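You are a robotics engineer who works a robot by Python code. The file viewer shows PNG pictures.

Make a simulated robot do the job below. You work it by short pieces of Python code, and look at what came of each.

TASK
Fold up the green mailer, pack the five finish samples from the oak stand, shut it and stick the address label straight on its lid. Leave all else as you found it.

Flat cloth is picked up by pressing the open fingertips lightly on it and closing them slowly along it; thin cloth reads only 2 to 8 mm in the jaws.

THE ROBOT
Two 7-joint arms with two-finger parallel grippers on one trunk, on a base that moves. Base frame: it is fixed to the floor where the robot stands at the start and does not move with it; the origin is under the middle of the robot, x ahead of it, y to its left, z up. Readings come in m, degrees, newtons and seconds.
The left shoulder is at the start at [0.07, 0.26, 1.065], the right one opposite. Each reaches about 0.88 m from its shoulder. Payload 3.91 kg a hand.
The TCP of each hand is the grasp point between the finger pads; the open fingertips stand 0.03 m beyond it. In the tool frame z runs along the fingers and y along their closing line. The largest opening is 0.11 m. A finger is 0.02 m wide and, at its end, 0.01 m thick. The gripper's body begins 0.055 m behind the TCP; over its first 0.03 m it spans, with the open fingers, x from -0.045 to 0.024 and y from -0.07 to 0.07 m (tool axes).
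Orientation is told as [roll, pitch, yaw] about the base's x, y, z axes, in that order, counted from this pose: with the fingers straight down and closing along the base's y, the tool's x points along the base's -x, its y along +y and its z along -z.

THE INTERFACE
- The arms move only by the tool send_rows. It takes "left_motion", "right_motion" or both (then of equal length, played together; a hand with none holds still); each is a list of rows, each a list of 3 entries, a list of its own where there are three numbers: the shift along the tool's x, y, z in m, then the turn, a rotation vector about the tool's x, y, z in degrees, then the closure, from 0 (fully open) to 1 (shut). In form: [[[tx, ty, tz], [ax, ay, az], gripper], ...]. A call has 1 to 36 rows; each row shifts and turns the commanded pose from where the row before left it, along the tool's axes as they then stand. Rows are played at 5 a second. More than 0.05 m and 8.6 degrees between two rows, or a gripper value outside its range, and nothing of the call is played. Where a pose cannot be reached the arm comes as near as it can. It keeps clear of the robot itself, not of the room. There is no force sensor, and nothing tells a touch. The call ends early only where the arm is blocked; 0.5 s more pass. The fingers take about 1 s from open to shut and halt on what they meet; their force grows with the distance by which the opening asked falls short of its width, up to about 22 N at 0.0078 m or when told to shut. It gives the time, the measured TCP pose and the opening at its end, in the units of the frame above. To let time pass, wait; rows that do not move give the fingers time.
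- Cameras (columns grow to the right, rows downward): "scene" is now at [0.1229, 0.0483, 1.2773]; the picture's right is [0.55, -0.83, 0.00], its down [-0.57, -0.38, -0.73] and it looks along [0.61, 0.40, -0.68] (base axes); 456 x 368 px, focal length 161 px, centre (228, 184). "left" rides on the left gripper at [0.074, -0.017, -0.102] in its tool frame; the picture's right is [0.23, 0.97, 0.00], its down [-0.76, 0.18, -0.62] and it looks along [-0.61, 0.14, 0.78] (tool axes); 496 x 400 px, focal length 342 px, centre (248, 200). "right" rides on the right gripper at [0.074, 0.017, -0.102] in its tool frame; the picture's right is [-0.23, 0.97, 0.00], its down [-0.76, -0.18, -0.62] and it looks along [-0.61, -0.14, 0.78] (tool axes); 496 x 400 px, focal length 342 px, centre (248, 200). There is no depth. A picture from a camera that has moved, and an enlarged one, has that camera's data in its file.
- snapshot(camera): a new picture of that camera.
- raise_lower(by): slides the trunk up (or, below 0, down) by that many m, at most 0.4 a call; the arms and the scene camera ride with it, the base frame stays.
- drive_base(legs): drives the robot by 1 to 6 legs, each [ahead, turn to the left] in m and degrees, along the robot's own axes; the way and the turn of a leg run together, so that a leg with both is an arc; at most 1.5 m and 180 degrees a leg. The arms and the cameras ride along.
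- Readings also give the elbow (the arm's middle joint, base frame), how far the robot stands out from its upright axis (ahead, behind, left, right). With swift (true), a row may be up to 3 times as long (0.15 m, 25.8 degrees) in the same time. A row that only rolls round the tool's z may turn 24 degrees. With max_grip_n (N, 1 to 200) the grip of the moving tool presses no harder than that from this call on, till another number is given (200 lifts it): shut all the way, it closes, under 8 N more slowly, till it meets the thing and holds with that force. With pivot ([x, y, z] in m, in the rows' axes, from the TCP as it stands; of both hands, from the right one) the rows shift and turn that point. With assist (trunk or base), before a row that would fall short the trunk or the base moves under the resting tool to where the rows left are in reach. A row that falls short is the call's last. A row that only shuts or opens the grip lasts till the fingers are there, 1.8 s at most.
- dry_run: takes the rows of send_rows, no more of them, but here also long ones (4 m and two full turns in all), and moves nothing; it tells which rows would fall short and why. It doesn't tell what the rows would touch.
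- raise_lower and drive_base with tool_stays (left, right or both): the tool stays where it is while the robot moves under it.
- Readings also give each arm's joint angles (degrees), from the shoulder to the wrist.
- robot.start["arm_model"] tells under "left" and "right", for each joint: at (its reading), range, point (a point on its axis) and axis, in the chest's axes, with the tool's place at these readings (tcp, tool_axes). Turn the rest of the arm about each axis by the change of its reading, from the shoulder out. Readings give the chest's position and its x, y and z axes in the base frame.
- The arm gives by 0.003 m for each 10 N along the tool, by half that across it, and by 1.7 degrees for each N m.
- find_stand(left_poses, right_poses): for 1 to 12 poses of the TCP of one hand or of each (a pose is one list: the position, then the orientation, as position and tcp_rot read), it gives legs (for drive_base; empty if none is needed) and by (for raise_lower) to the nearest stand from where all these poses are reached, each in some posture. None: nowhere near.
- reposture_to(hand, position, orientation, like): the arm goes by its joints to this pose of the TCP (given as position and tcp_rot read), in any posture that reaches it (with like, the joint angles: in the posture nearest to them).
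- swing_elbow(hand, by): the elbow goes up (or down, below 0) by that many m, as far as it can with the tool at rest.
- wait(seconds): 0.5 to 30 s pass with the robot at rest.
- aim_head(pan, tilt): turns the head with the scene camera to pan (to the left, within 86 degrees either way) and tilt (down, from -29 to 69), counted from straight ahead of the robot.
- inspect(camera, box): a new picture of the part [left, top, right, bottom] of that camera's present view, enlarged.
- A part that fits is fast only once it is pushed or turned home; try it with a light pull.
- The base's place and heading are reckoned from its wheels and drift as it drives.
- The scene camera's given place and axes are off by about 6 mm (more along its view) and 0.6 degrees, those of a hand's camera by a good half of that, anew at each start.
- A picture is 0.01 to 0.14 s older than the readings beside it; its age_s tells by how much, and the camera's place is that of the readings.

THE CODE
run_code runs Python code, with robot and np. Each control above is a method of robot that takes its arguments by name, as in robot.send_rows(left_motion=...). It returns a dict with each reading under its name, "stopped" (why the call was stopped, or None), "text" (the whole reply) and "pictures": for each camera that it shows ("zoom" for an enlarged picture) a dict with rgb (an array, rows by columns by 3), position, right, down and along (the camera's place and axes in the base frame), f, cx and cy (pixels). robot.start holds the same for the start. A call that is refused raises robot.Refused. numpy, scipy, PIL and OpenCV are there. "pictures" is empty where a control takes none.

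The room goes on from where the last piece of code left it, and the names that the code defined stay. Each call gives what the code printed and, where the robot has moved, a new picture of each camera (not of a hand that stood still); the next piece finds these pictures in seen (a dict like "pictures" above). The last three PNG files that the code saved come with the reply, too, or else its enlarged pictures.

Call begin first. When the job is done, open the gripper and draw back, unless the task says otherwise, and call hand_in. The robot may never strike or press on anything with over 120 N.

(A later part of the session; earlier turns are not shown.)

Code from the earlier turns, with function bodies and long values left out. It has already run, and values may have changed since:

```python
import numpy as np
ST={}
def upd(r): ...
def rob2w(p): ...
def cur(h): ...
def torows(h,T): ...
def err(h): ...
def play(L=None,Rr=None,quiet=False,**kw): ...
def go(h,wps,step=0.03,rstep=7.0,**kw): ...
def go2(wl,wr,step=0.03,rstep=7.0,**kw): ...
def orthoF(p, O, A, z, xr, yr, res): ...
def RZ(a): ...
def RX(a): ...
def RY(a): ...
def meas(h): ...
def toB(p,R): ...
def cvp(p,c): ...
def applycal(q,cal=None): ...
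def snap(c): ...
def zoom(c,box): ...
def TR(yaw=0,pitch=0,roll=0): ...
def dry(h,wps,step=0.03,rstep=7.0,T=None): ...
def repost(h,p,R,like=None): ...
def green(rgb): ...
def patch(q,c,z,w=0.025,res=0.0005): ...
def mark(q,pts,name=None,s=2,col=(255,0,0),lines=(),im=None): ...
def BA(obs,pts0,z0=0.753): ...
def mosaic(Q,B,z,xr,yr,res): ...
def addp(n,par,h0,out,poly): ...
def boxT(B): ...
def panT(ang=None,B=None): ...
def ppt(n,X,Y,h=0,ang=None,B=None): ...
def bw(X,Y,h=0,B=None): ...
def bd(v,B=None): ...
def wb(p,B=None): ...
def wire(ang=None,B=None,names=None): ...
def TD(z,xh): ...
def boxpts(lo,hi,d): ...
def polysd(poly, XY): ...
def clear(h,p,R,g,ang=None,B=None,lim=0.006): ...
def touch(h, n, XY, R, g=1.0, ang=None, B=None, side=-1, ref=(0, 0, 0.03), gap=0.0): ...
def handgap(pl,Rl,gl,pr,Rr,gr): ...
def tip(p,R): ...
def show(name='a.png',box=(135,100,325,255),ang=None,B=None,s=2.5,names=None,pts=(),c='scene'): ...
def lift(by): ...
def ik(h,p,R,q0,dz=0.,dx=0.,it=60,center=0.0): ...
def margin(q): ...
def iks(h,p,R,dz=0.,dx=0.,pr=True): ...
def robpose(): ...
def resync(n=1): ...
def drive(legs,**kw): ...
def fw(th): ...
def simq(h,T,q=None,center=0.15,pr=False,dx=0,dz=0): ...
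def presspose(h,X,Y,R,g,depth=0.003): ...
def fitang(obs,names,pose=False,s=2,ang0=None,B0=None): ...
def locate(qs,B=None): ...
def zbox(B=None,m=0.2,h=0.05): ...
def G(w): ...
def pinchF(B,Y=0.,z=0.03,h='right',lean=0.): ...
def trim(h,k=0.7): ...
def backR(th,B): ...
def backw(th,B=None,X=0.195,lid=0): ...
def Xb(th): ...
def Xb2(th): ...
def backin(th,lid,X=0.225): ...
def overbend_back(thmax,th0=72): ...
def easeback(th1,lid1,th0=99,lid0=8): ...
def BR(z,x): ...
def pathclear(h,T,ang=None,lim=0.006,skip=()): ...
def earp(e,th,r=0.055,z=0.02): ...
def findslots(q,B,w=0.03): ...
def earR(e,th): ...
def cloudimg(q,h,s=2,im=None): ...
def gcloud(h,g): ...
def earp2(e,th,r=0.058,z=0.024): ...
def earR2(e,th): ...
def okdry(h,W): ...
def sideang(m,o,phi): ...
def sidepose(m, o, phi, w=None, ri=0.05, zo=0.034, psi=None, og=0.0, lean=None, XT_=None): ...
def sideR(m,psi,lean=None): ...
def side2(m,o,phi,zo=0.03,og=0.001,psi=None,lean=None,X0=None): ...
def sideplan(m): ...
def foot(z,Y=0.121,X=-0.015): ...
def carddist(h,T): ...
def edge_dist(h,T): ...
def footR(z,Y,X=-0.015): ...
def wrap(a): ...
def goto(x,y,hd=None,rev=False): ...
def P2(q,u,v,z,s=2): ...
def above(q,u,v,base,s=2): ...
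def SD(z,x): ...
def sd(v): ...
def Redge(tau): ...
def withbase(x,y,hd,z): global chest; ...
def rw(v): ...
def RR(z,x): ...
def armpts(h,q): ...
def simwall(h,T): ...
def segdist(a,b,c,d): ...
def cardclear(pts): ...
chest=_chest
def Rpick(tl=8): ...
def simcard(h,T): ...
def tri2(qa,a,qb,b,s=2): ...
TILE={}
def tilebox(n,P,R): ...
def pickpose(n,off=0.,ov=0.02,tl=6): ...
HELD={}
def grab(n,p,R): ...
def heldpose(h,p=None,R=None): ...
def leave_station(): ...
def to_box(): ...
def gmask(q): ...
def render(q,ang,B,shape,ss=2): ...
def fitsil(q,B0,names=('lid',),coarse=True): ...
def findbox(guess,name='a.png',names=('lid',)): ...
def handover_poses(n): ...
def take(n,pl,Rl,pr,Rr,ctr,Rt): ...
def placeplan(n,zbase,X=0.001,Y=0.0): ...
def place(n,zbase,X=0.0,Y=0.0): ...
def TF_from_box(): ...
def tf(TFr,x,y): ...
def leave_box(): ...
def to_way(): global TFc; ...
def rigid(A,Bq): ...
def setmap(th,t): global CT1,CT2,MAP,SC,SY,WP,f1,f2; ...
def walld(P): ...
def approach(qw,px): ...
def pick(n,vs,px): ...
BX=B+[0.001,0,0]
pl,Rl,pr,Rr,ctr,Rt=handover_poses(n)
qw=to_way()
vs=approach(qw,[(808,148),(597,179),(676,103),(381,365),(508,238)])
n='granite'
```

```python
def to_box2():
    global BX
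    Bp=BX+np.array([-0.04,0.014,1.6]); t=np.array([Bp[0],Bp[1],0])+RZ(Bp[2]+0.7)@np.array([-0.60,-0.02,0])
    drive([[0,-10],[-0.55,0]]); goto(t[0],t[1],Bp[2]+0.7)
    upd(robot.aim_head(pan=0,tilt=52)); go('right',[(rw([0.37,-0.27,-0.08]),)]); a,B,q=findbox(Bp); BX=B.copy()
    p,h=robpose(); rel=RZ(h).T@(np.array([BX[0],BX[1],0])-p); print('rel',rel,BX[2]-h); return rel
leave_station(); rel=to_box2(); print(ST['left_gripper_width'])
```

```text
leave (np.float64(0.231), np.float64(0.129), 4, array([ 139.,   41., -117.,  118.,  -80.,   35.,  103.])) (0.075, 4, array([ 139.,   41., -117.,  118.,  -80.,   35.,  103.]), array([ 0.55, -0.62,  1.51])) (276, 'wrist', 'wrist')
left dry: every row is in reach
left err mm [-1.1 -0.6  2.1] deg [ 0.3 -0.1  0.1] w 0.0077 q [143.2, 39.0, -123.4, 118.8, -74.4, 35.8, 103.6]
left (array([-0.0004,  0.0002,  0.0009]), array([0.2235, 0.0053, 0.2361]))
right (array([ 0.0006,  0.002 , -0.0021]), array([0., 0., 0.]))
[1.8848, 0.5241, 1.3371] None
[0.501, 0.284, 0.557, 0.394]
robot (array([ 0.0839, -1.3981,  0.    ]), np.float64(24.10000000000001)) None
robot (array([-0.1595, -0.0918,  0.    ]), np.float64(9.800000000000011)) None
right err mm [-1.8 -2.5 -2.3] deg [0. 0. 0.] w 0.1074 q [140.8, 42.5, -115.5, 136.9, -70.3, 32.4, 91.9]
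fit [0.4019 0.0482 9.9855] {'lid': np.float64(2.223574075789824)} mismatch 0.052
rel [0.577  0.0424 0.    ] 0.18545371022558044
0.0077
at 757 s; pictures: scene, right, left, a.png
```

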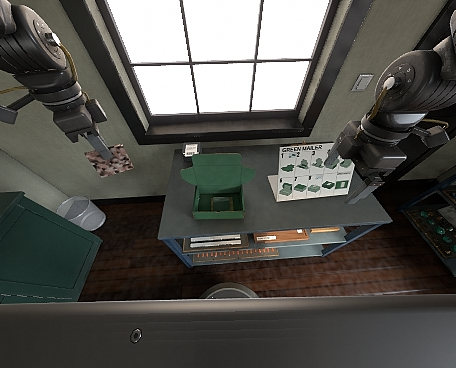

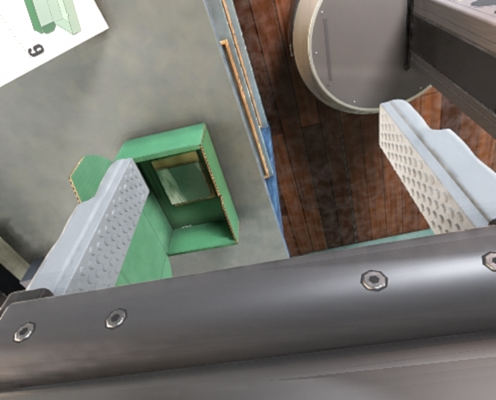

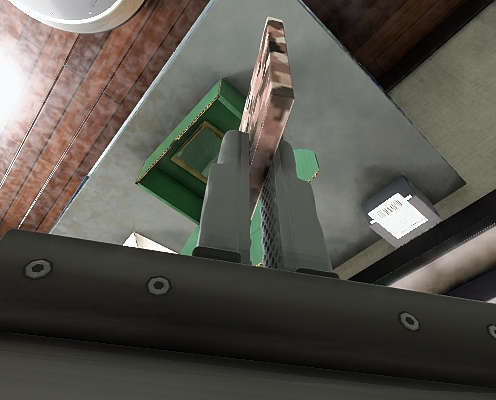

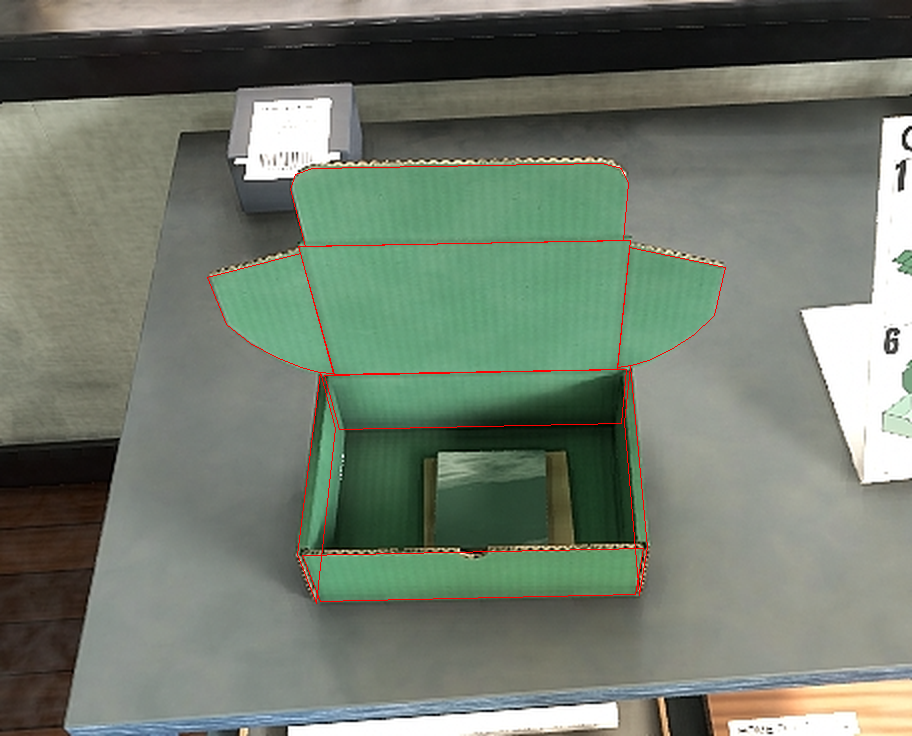

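```python
def prep(n,rel):
    global BX,pl,Rl,pr,Rr,ctr,Rt
    drive([[float(rel[0]-0.53),0]]); lift(1.21-chest()[0][2]); a,B,q=findbox(BX); BX=B+[0.001,0,0]
    pl,Rl,pr,Rr,ctr,Rt=handover_poses(n)
    Wl=[(pl+bd([0,0.10,0.08]),BR([0,-0.5,-0.85],[1,0,0])),(pl,Rl)]; Wr=[(pr+bd([0,-0.10,0.10]),Rr,0.0),(pr+[0,0,0.04],)]
    hg=(handgap(pl,Rl,G(0.0075),pr,Rr,0.0),handgap(pl,Rl,G(0.025),pr,Rr,G(TILE[n]['L']))); print(hg)
    assert okdry('left',Wl) and okdry('right',Wr+[(pr,)]) and min(hg[0][0],hg[1][0])>12
    go('left',Wl); print(trim('left')); go('left',[(pl+[0,0,0.0005],)]); go('right',Wr); print(trim('right')); go('right',[(pr+[0,0,0.025],)])
    mark(snap('right'),[],'a.png',2,lines=tilebox(*heldpose('left')))
prep(n,rel)
```

```text
robot (array([-0.1152, -0.081 ,  0.    ]), np.float64(9.700000000000017)) None
left (array([-0.004 ,  0.0007,  0.0004]), array([ 0.0653, -0.0757, -0.0002]))
right (array([-0.0024, -0.0007,  0.0021]), array([ 0.1318, -0.1806,  0.0998]))
[0.9711, -0.3975, 1.2102] None
fit [0.4023 0.0475 9.9722] {'lid': np.float64(2.331420739568812)} mismatch 0.087
((46, 'f-', 'f-'), (30, 'f+', 'f-'))
left dry: every row is in reach
right dry: every row is in reach
left err mm [-1.9 -1.3  0.9] deg [ 0. -0.  0.] w 0.0077 q [71.6, 50.3, -115.5, 106.5, 16.3, 40.1, -29.0]
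[-2.3 -1.7  0.8]
left err mm [-1.2  0.8 -1.1] deg [ 0. -0.  0.] w 0.0077 q [71.6, 50.4, -115.3, 106.2, 16.3, 40.4, -28.8]
right err mm [-2.9  0.5  1.7] deg [-0.   0.1  0. ] w 0.1074 q [117.8, -11.9, -111.2, 96.4, -59.9, 24.1, 109.4]
[-3.1 -0.1  1.7]
right err mm [ 0.3 -1.7  1.9] deg [-0.1  0.   0. ] w 0.1074 q [116.0, -12.2, -112.3, 95.9, -59.5, 22.6, 108.9]
at 773 s; pictures: scene, right, left, a.png
```

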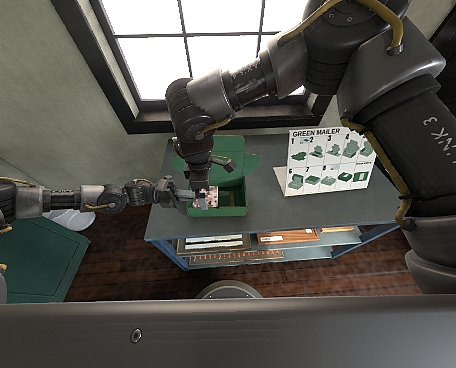

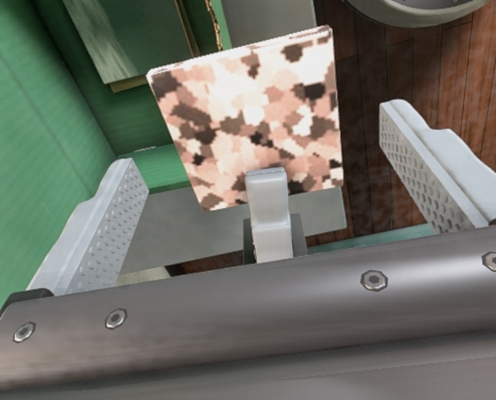

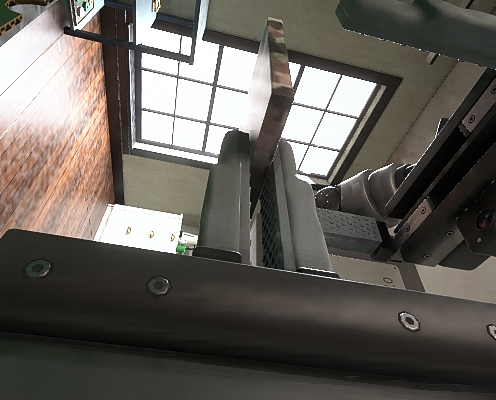

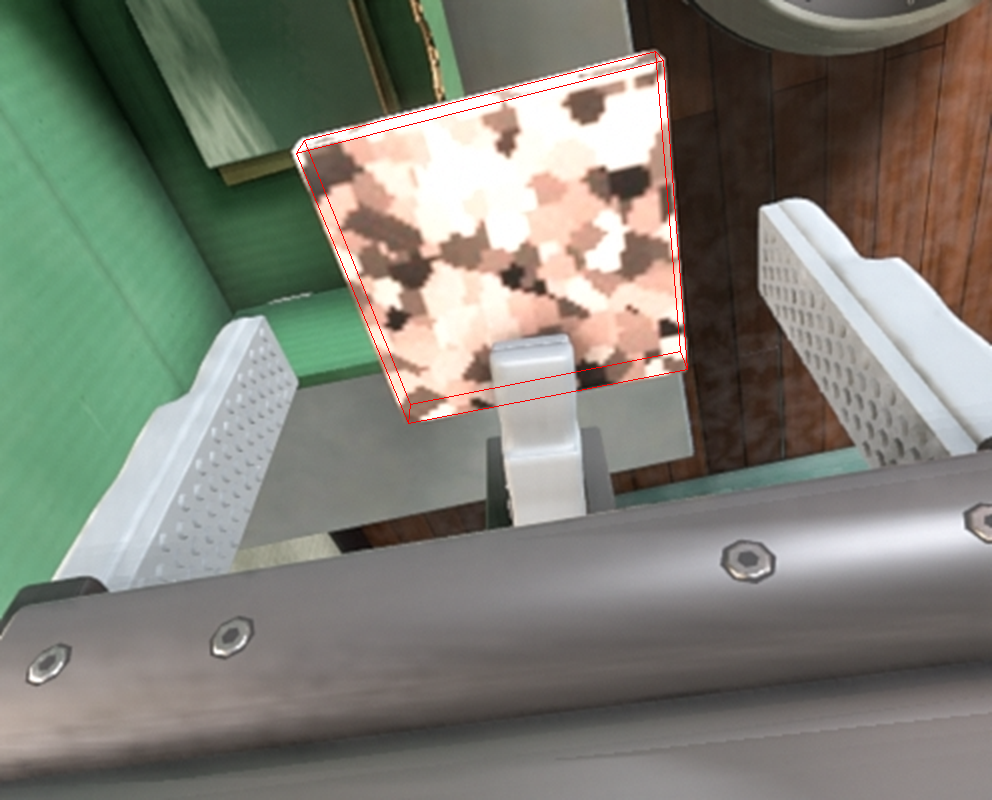

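```python
take(n,pl,Rl,pr,Rr,ctr,Rt)
mark(snap('right'),[],'c.png',2,lines=tilebox(*heldpose('right')))
place(n,0.015,X=0,Y=-0.008); HELD.pop('left',None)
```

```text
right err mm [-0.1  3.1  1. ] deg [-0.1  0.1  0.1] w 0.0792 q [113.0, -13.2, -113.9, 95.1, -59.0, 19.9, 108.5]
right dry: every row is in reach
[1.4 0.3 2. ]
[ 0.3  1.1 -1. ]
right err mm [-0.   1.1  0.1] deg [-0.  0.  0.] w 0.0792 q [88.3, -12.5, -122.1, 64.8, -60.2, 11.3, 80.3]
right err mm [-1.3 -1.7 -2.4] deg [ 0.3 -0.2 -0.1] w 0.11 q [140.8, 42.2, -115.3, 137.7, -69.6, 32.0, 93.2]
at 793 s; pictures: scene, right, left, c.png, a.png, b.png
```

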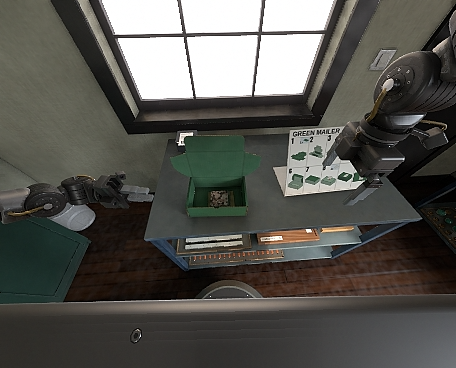

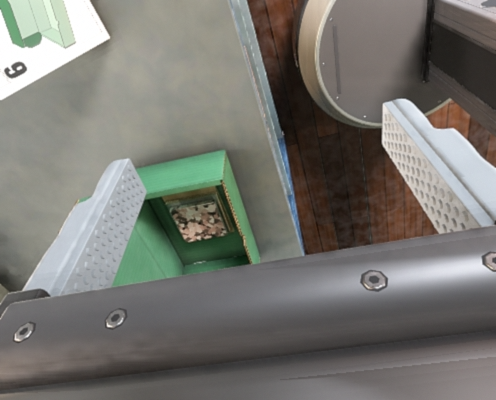

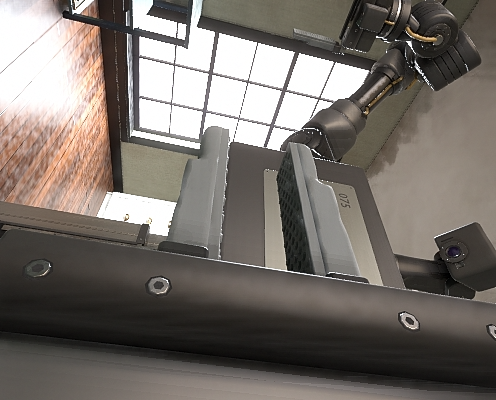

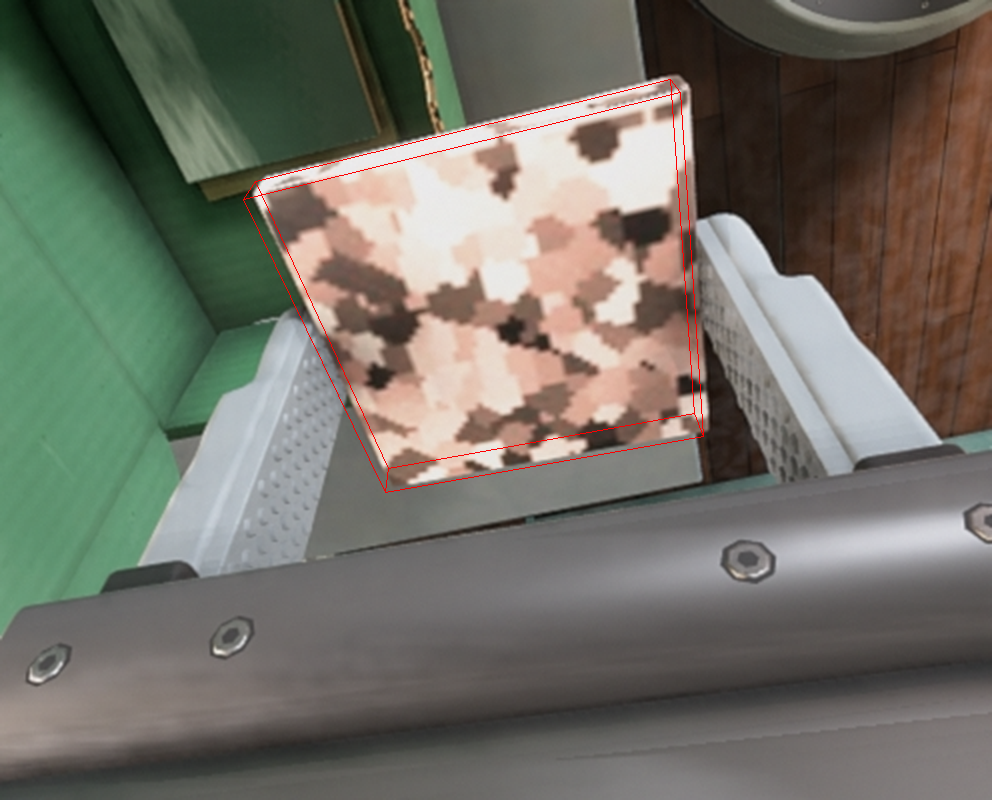

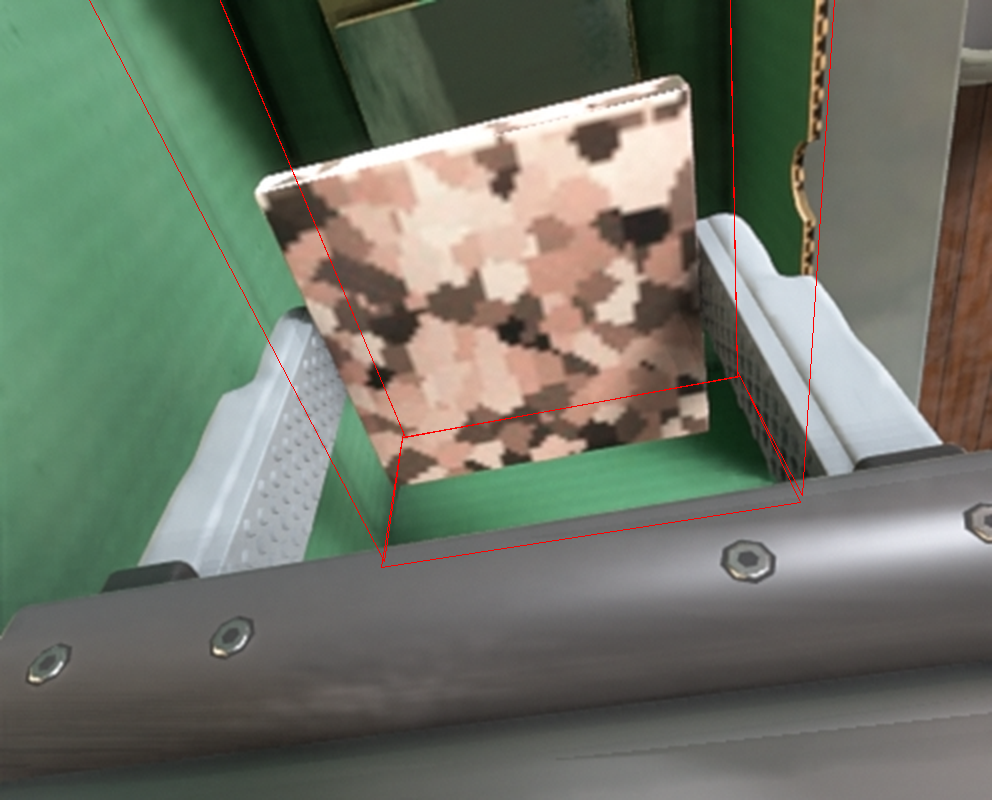

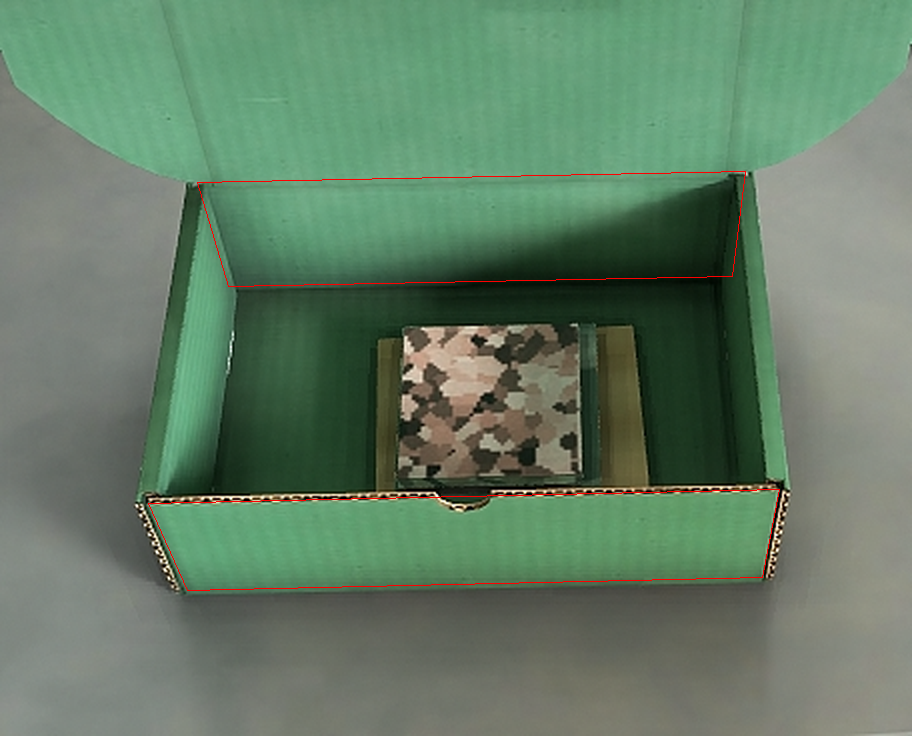

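```python
leave_box(); qw=to_way()
```

```text
left dry: every row is in reach
right dry: every row is in reach
left err mm [-0.5  0.7  0.2] deg [ 0.1 -0.   0.1] w 0.03 q [142.6, 40.0, -122.6, 118.4, -75.9, 35.7, 102.5]
right err mm [-1.  -0.2 -1.4] deg [ 0.1 -0.2 -0. ] w 0.11 q [136.6, 13.5, -103.6, 125.4, -60.1, 35.0, 116.1]
left (array([-0.001 ,  0.0027,  0.0002]), array([ 0.0759,  0.0651, -0.0638]))
right (array([-0.0008,  0.    , -0.0017]), array([ 0.3293, -0.1469, -0.1005]))
[0.9698, -0.3985, 1.3383] None
[0.501, 0.284, 0.563, 0.393]
robot (array([-0.1771, -0.0916,  0.    ]), np.float64(9.700000000000017)) None
robot (array([ 0.0364, -1.3851,  0.    ]), np.float64(23.80000000000001)) None
at 821 s; pictures: scene, right, left, a.png
```

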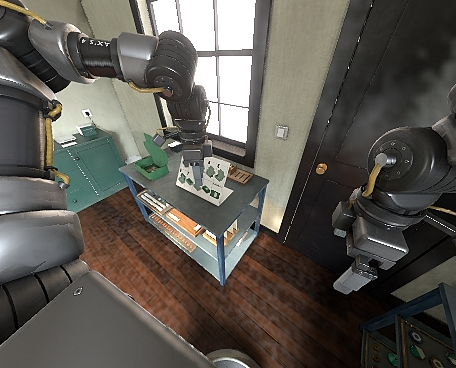

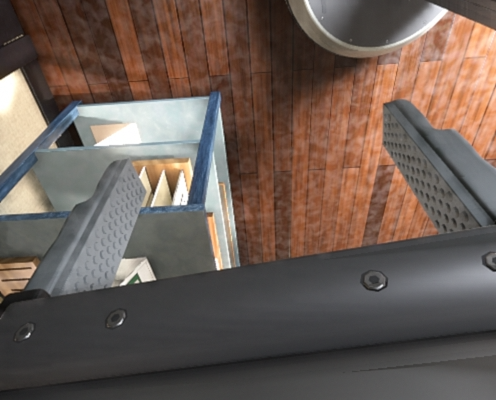

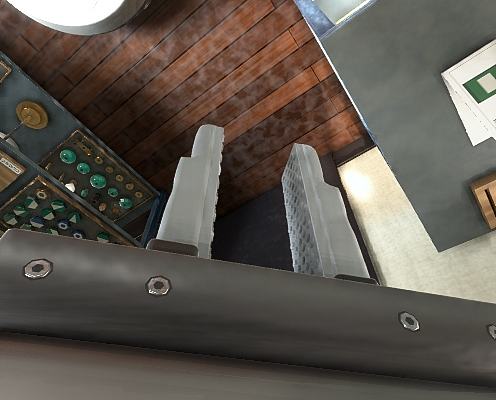

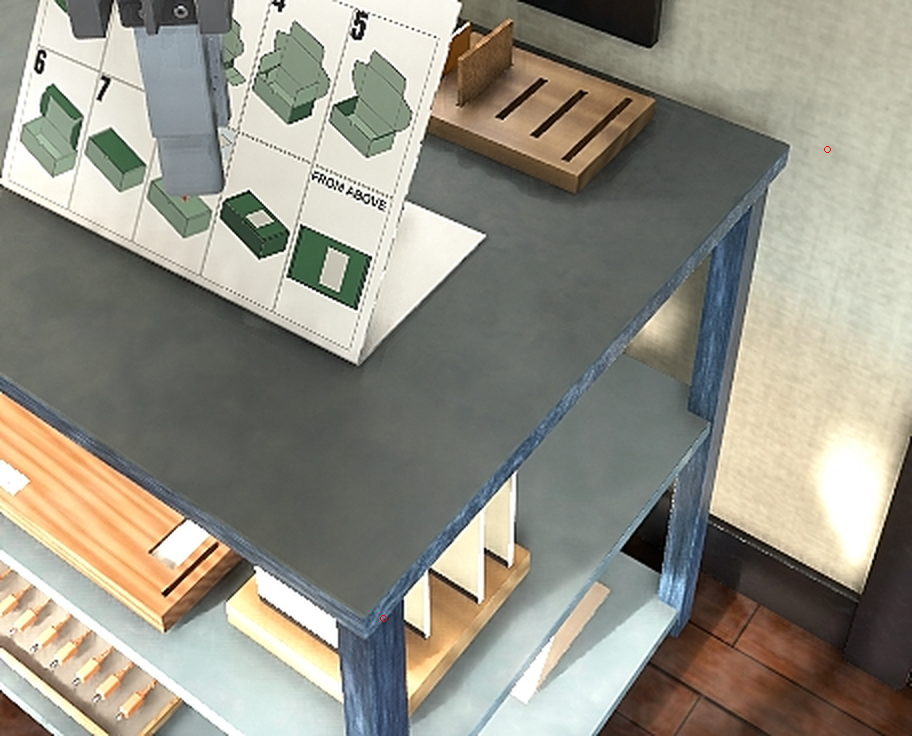

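```python
vs=approach(qw,[(790,146),(577,176),(656,100),(358,365),(487,235)])
```

```text
rigid 5.7 [-0.1327  0.0072  0.    ] res [[4.2, 1.1], [-0.2, -1.0], [-0.1, -1.4], [-0.3, 1.3], [-3.6, 0.1]]
target [ 0.5654 -1.1472  0.    ] 35.998339567635924
robot (array([ 0.4579, -1.1946,  0.    ]), np.float64(24.60000000000001)) None
robot (array([ 0.5658, -1.1516,  0.    ]), np.float64(36.0)) None
left (array([ 0.0014, -0.0005,  0.001 ]), array([0., 0., 0.]))
right (array([0.0006, 0.0007, 0.0015]), array([0., 0., 0.]))
[1.8604, 0.4973, 1.288] None
(np.float64(0.176), np.float64(0.088), 10, array([ 109.,   39., -126.,   92.,  -64.,   13.,  120.])) (0.153, 10, array([ 109.,   39., -126.,   92.,  -64.,   13.,  120.]), array([ 0.58, -0.54,  1.37])) (372, 'wrist', 'bulge') right arm 0.1917276399219532
left dry: every row is in reach
left err mm [ 0.1  0.6 -0.6] deg [-0.1 -0.2 -0.2] w 0.11 q [108.3, 39.5, -125.0, 91.3, -64.6, 12.6, 119.4]
[0.5 0.7 0.1]
at 834 s; pictures: scene, right, left, a.png
```

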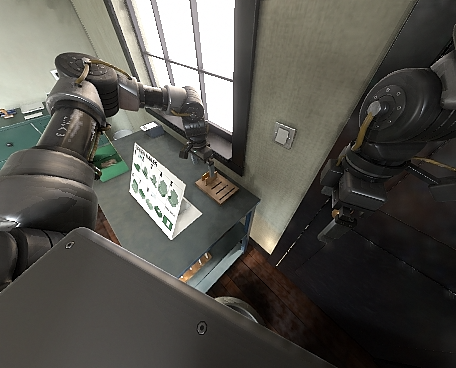

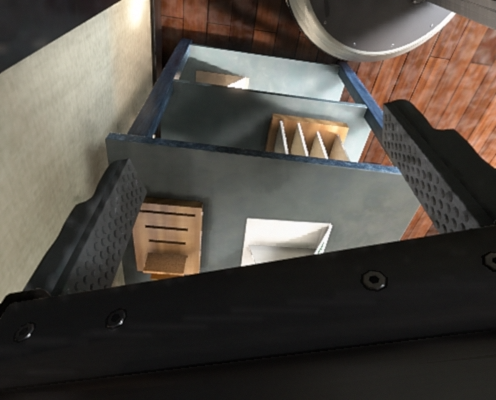

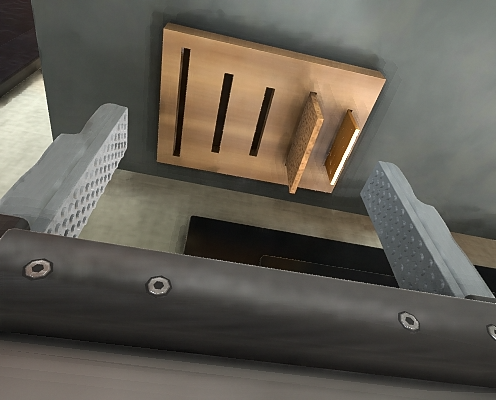

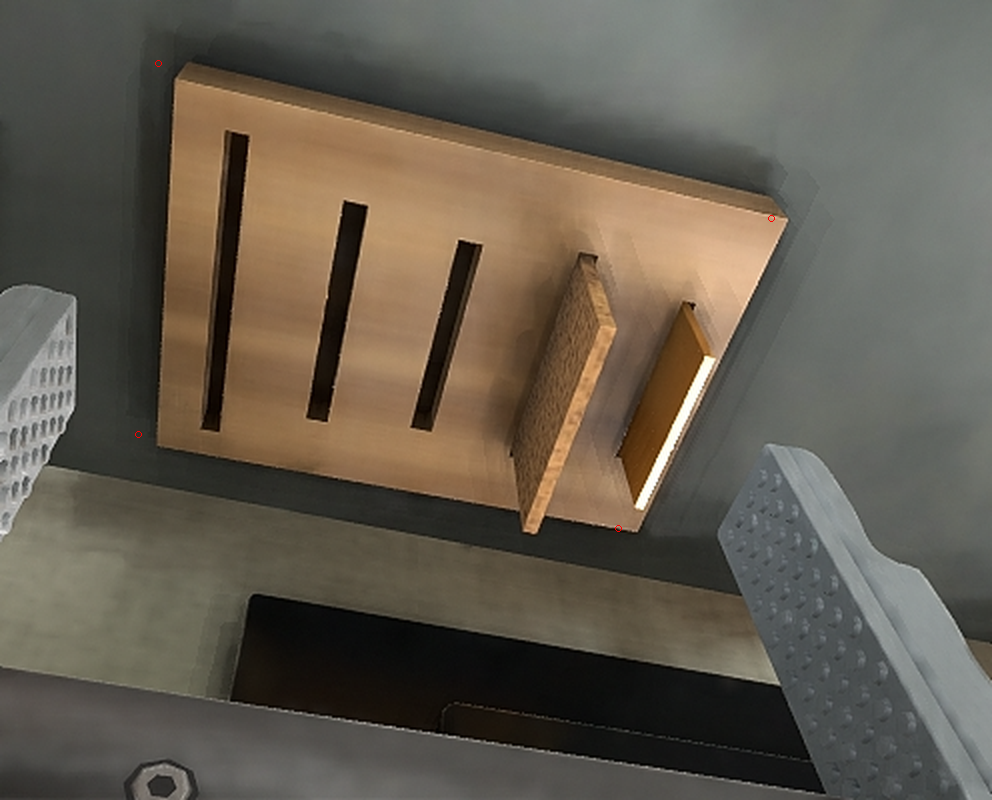

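```python
n='cork'; pick(n,vs,[(175,79),(788,219),(636,532),(158,445)])
```

```text
rigid 6.75 [-0.1419 -0.0046  0.    ] res [[-0.0, 0.2], [0.7, 0.1], [-0.7, -0.3], [0.0, -0.0]]
(np.float64(0.149), np.float64(0.071), 19, array([  79.,   20., -128.,   31.,  -49.,   28.,   97.]))
left dry: every row is in reach
[-0.2 -1.7  1.8]
left err mm [-0.1 -0.7 -0.8] deg [-0.2 -0.2 -0.2] w 0.005 q [79.6, 20.2, -129.2, 32.3, -48.4, 28.0, 97.8]
left err mm [-0.6  1.3 -1.9] deg [-0.2 -0.2 -0.2] w 0.005 q [94.8, 28.0, -122.7, 50.0, -61.9, 22.0, 97.5]
at 843 s; pictures: scene, left, a.png, b.png
```

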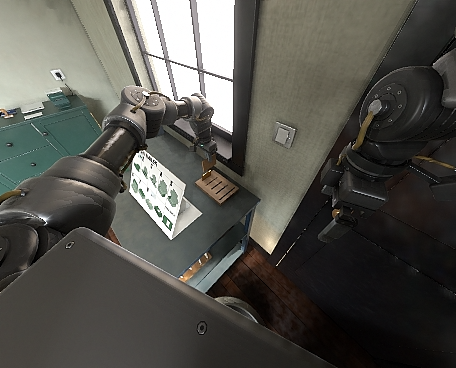

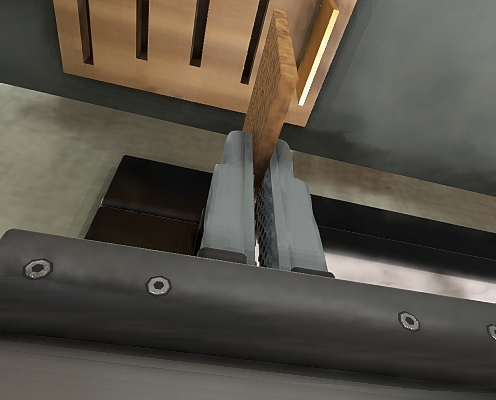

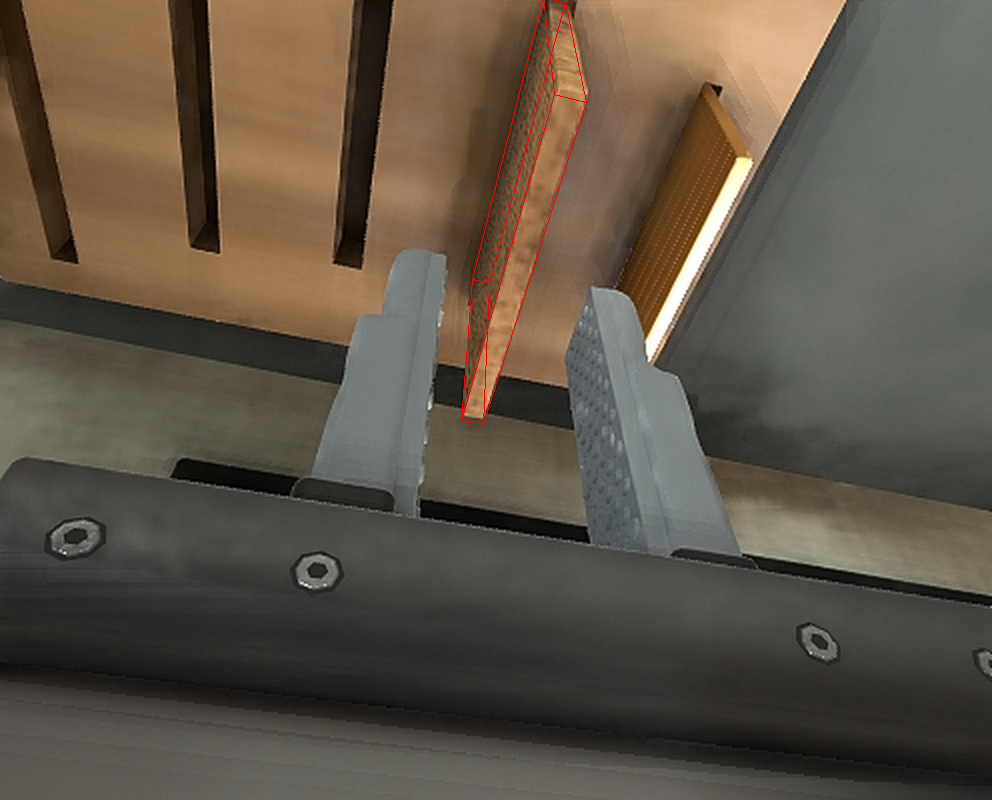

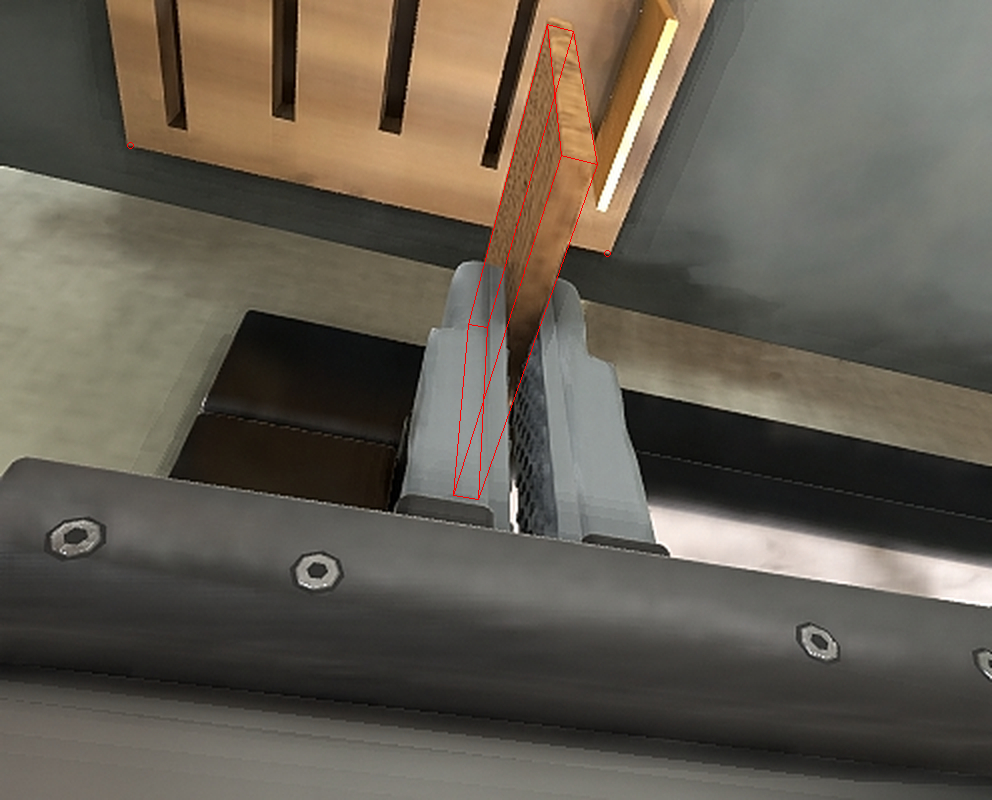

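```python
leave_station(); rel=to_box2(); print(ST['left_gripper_width'])
```

```text
leave (np.float64(0.228), np.float64(0.125), 2, array([ 138.,   41., -116.,  118.,  -80.,   35.,  103.])) (0.075, 2, array([ 138.,   41., -116.,  118.,  -80.,   35.,  103.]), array([ 0.51, -0.59,  1.51])) (271, 'wrist', 'wrist')
left dry: every row is in reach
left err mm [ 0.5 -1.9  0.2] deg [-0.1 -0.3  0. ] w 0.005 q [142.2, 38.9, -122.9, 119.0, -73.7, 35.3, 104.5]
left (array([ 0.0014, -0.0016, -0.0019]), array([-0.2093, -0.237 ,  0.036 ]))
right (array([0.0006, 0.0009, 0.0006]), array([-0.0588,  0.0809,  0.0005]))
[1.8585, 0.4975, 1.3373] None
[0.501, 0.284, 0.555, 0.393]
robot (array([ 0.067 , -1.3904,  0.    ]), np.float64(26.0)) None
robot (array([-0.2592, -0.0757,  0.    ]), np.float64(15.800000000000011)) None
right err mm [-0.9 -0.8  0.9] deg [0. 0. 0.] w 0.11 q [141.1, 43.0, -114.9, 137.8, -70.4, 32.6, 92.6]
fit [ 0.351   0.0818 12.7398] {'lid': np.float64(2.3018078840213)} mismatch 0.123
rel [ 0.63   -0.0146  0.    ] -3.0601834985046246
0.005
at 871 s; pictures: scene, right, left, a.png
```

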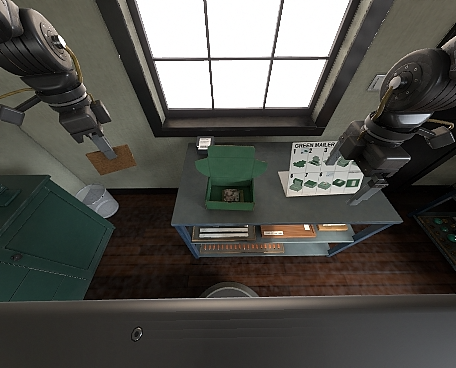

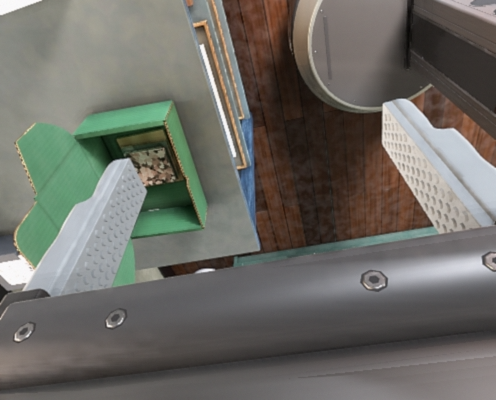

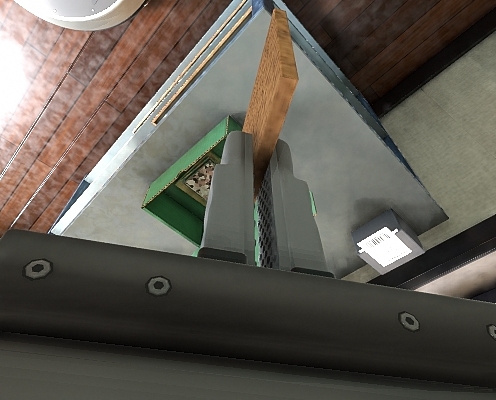

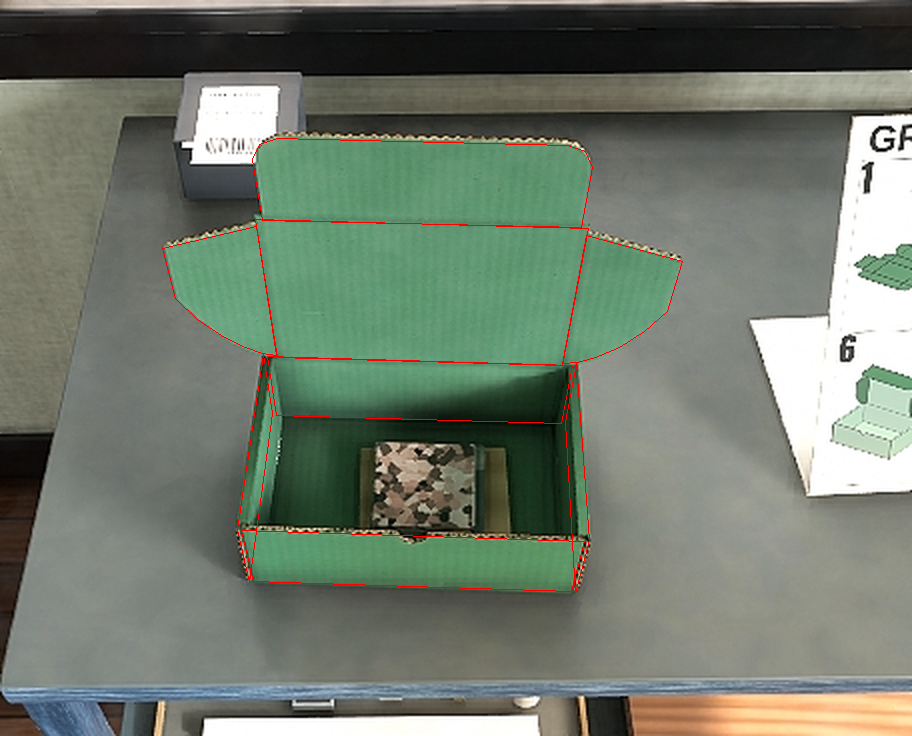

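```python
drive([[0,-3.0]]); p,h=robpose(); rel=RZ(h).T@(np.array([BX[0],BX[1],0])-p); print(rel); prep(n,rel)
```

```text
robot (array([-0.2596, -0.0736,  0.    ]), np.float64(12.900000000000006)) None
[0.6299 0.0152 0.    ]
robot (array([-0.159 , -0.0481,  0.    ]), np.float64(12.900000000000006)) None
left (array([-0.0015, -0.0005,  0.0013]), array([ 0.0663, -0.2136,  0.0012]))
right (array([-0.0015, -0.0022,  0.0014]), array([ 0.022 , -0.0976, -0.0005]))
[0.9508, -0.4497, 1.2104] None
fit [ 0.3518  0.0803 12.6582] {'lid': np.float64(2.2950342812501674)} mismatch 0.147
((45, 'f-', 'f-'), (34, 'f+', 'f-'))
left dry: every row is in reach
right dry: every row is in reach
left err mm [-0.3 -0.3  0.3] deg [-0.   0.2 -0.3] w 0.005 q [69.8, 47.1, -112.4, 106.9, 13.9, 36.7, -29.6]
[-0.9 -0.4  0.4]
left err mm [-0.9  0.4 -0.7] deg [ 0.1  0.1 -0.1] w 0.005 q [70.0, 47.2, -112.3, 106.9, 13.8, 36.8, -29.5]
right err mm [-1.3  0.7 -2. ] deg [-0.1 -0.1  0. ] w 0.11 q [117.7, -8.0, -111.0, 101.6, -60.1, 21.9, 110.5]
[-0.9  0.1 -1.5]
right err mm [-1.2 -1.6 -0.3] deg [ 0.1 -0.1  0. ] w 0.11 q [116.1, -8.3, -111.8, 101.6, -59.7, 20.1, 110.5]
at 887 s; pictures: scene, right, left, a.png
```

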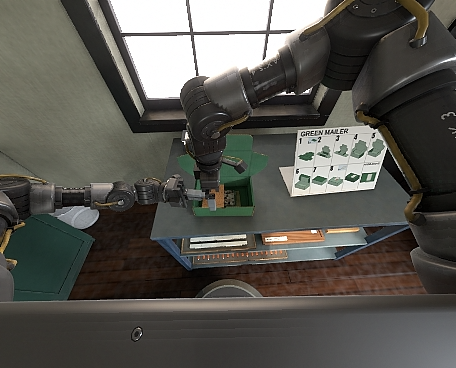

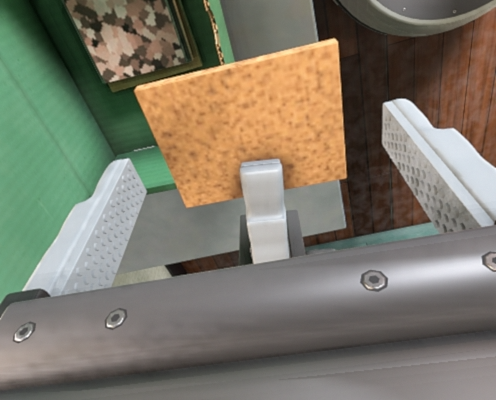

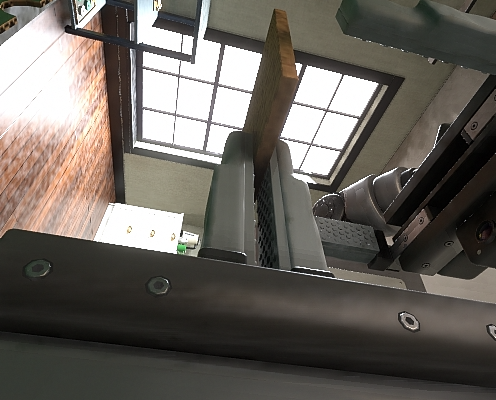

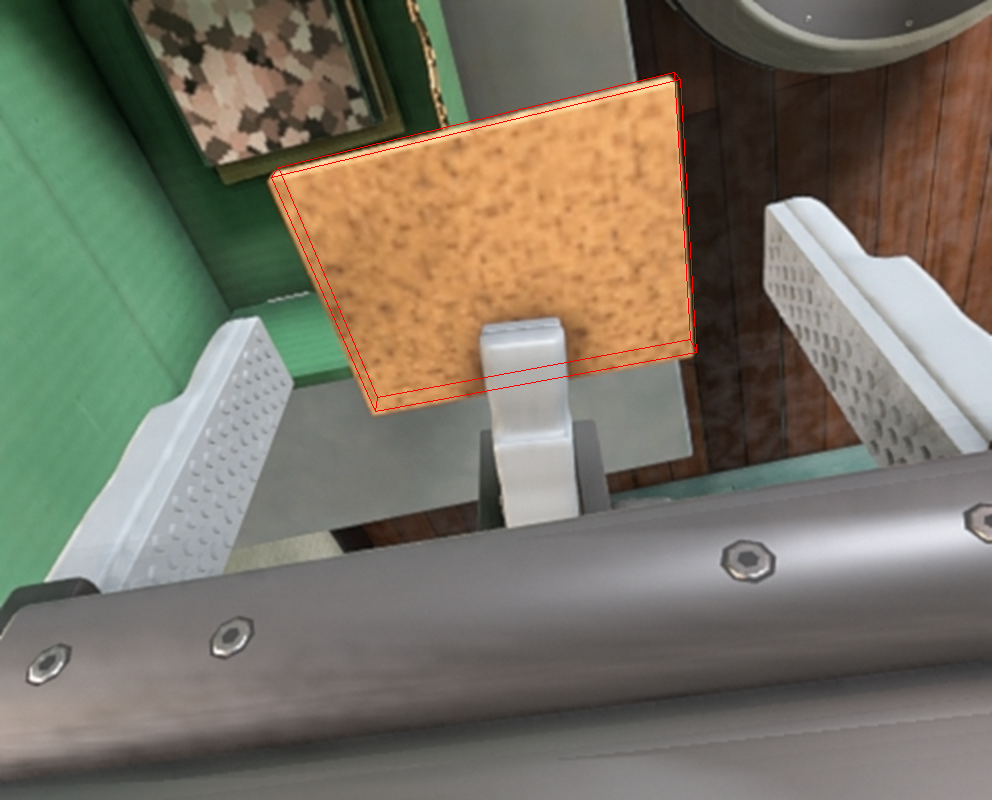

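```python
pr=pr-[0,0,0.001]
take(n,pl,Rl,pr,Rr,ctr,Rt)
mark(snap('right'),[],'c.png',2,lines=tilebox(*heldpose('right')))
place(n,0.0215,X=0,Y=-0.005); HELD.pop('left',None)
```

```text
right err mm [-1.3  0.2  0.2] deg [ 0.2 -0.4 -0.3] w 0.0889 q [113.2, -9.1, -113.3, 101.1, -59.4, 17.1, 110.5]
right dry: every row is in reach
[-1.2 -0.8  0.5]
[-0.6  0.2  0.6]
right err mm [-0.  -0.3 -1.4] deg [ 0. -0. -0.] w 0.0889 q [91.0, -8.9, -124.8, 72.2, -56.5, 10.9, 84.4]
right err mm [-0.   1.5  1.4] deg [-0.2  0.1  0.2] w 0.1075 q [140.7, 41.1, -114.9, 136.3, -70.2, 33.1, 92.3]
at 906 s; pictures: scene, right, left, c.png, a.png, b.png
```

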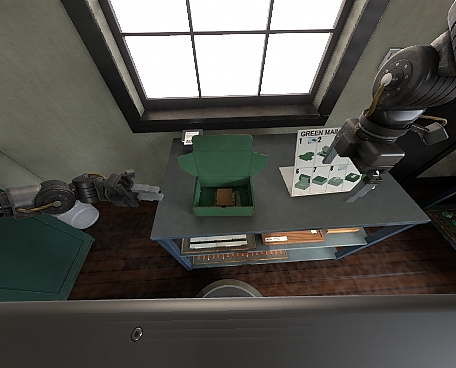

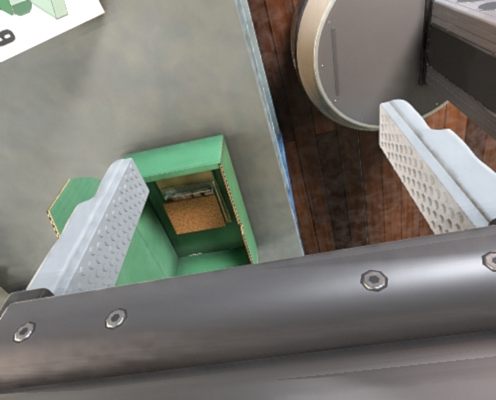

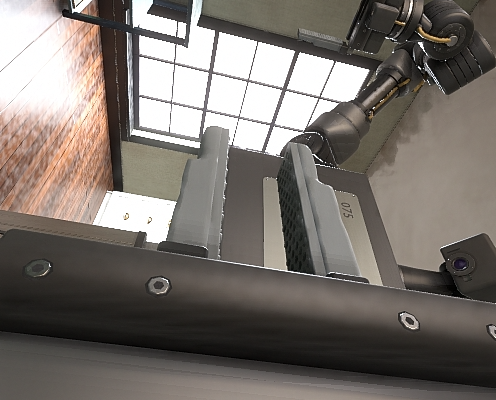

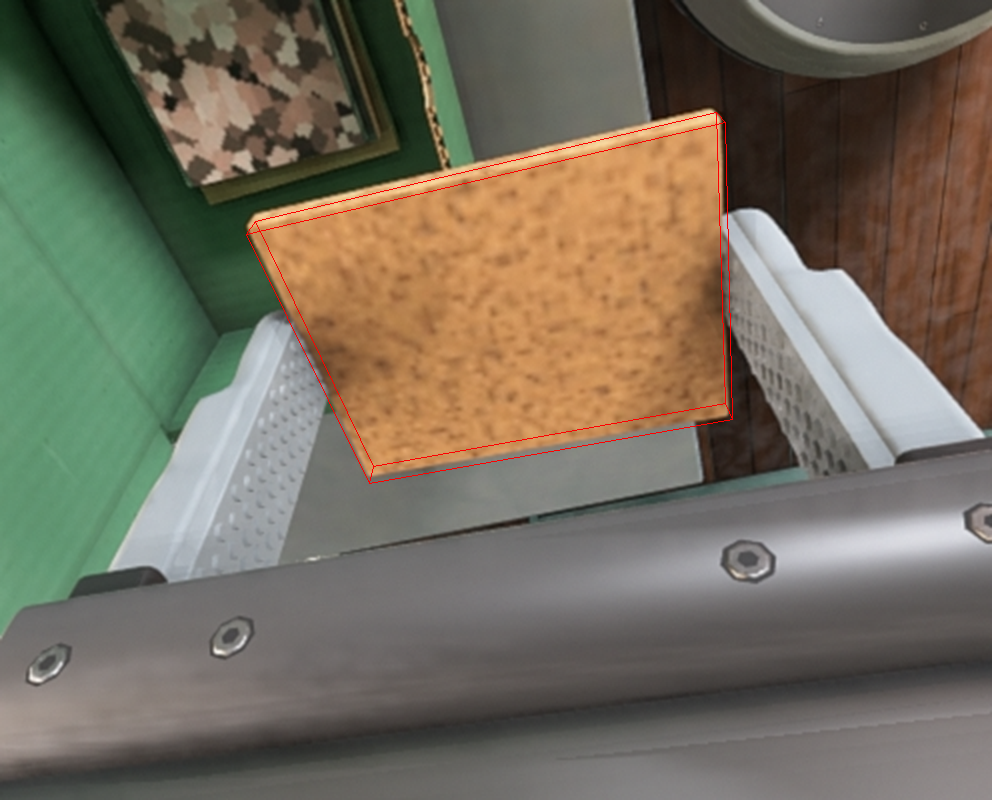

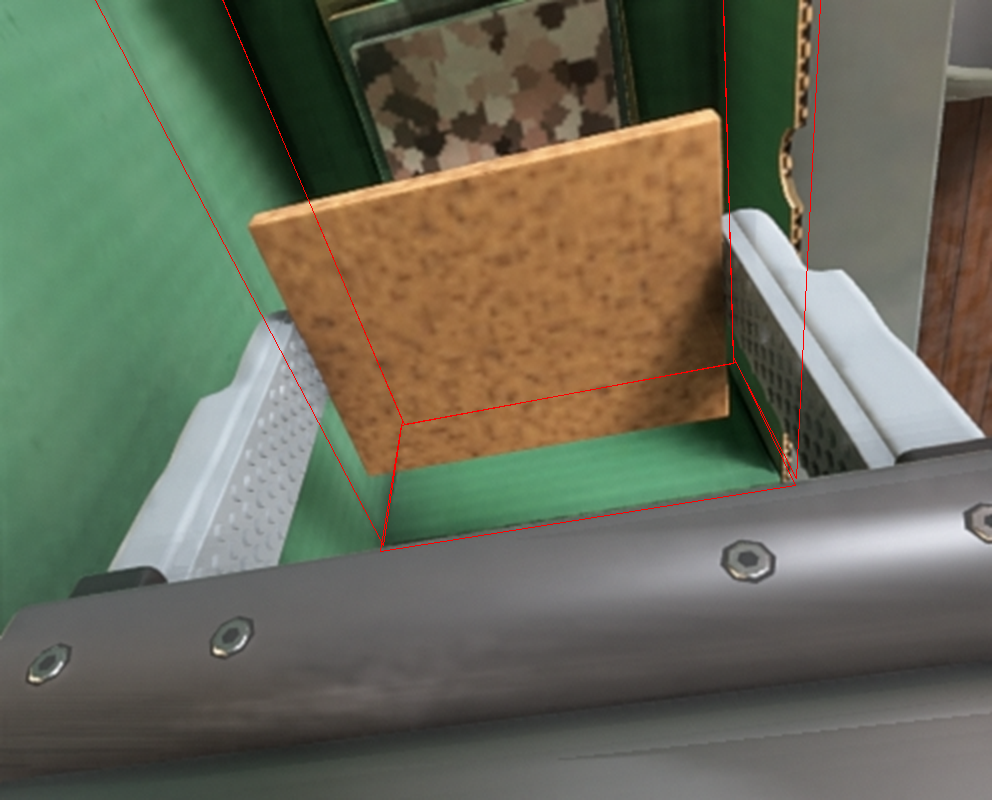

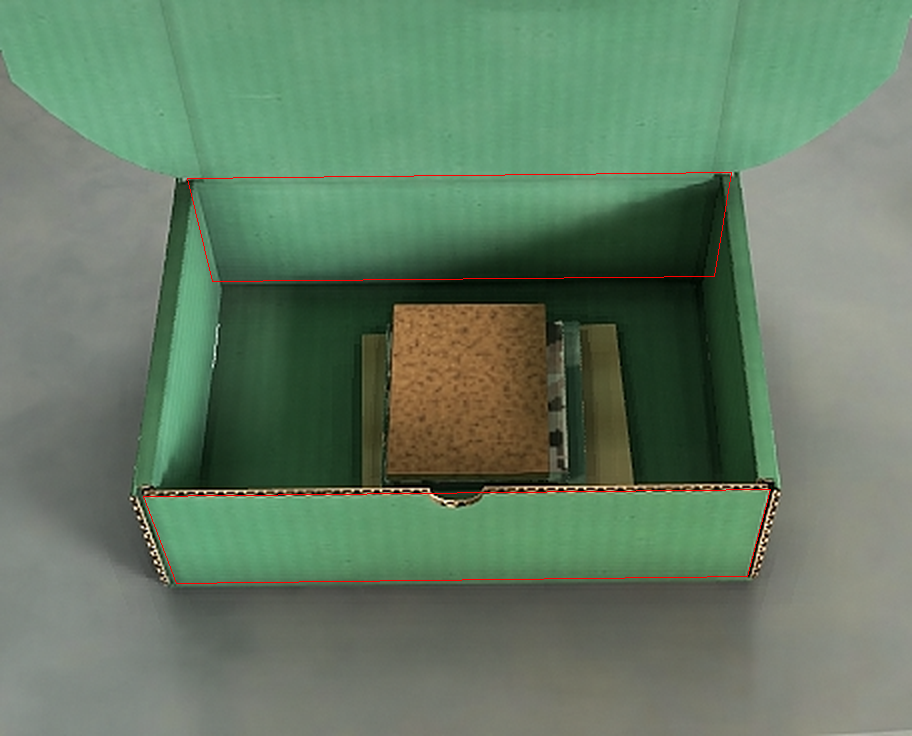

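```python
leave_box(); qw=to_way()
```

```text
left dry: every row is in reach
right dry: every row is in reach
left err mm [-1.   1.3  2.3] deg [ 0.3 -0.2  0. ] w 0.0303 q [144.0, 39.4, -125.5, 118.5, -73.6, 35.6, 102.6]
right err mm [-0.7 -0.2 -1.1] deg [-0.3  0.   0.2] w 0.1075 q [136.1, 13.1, -103.2, 124.1, -61.4, 35.8, 114.6]
left (array([0.0001, 0.0017, 0.    ]), array([ 0.352 , -0.0779, -0.0643]))
right (array([ 0.0018, -0.0009, -0.0006]), array([-0.2399,  0.1499,  0.1997]))
[0.9487, -0.4493, 1.338] None
[0.502, 0.284, 0.56, 0.389]
robot (array([-0.2184, -0.0668,  0.    ]), np.float64(13.000000000000014)) None
robot (array([ 0.1105, -1.3478,  0.    ]), np.float64(29.100000000000023)) None
at 934 s; pictures: scene, right, left, a.png
```

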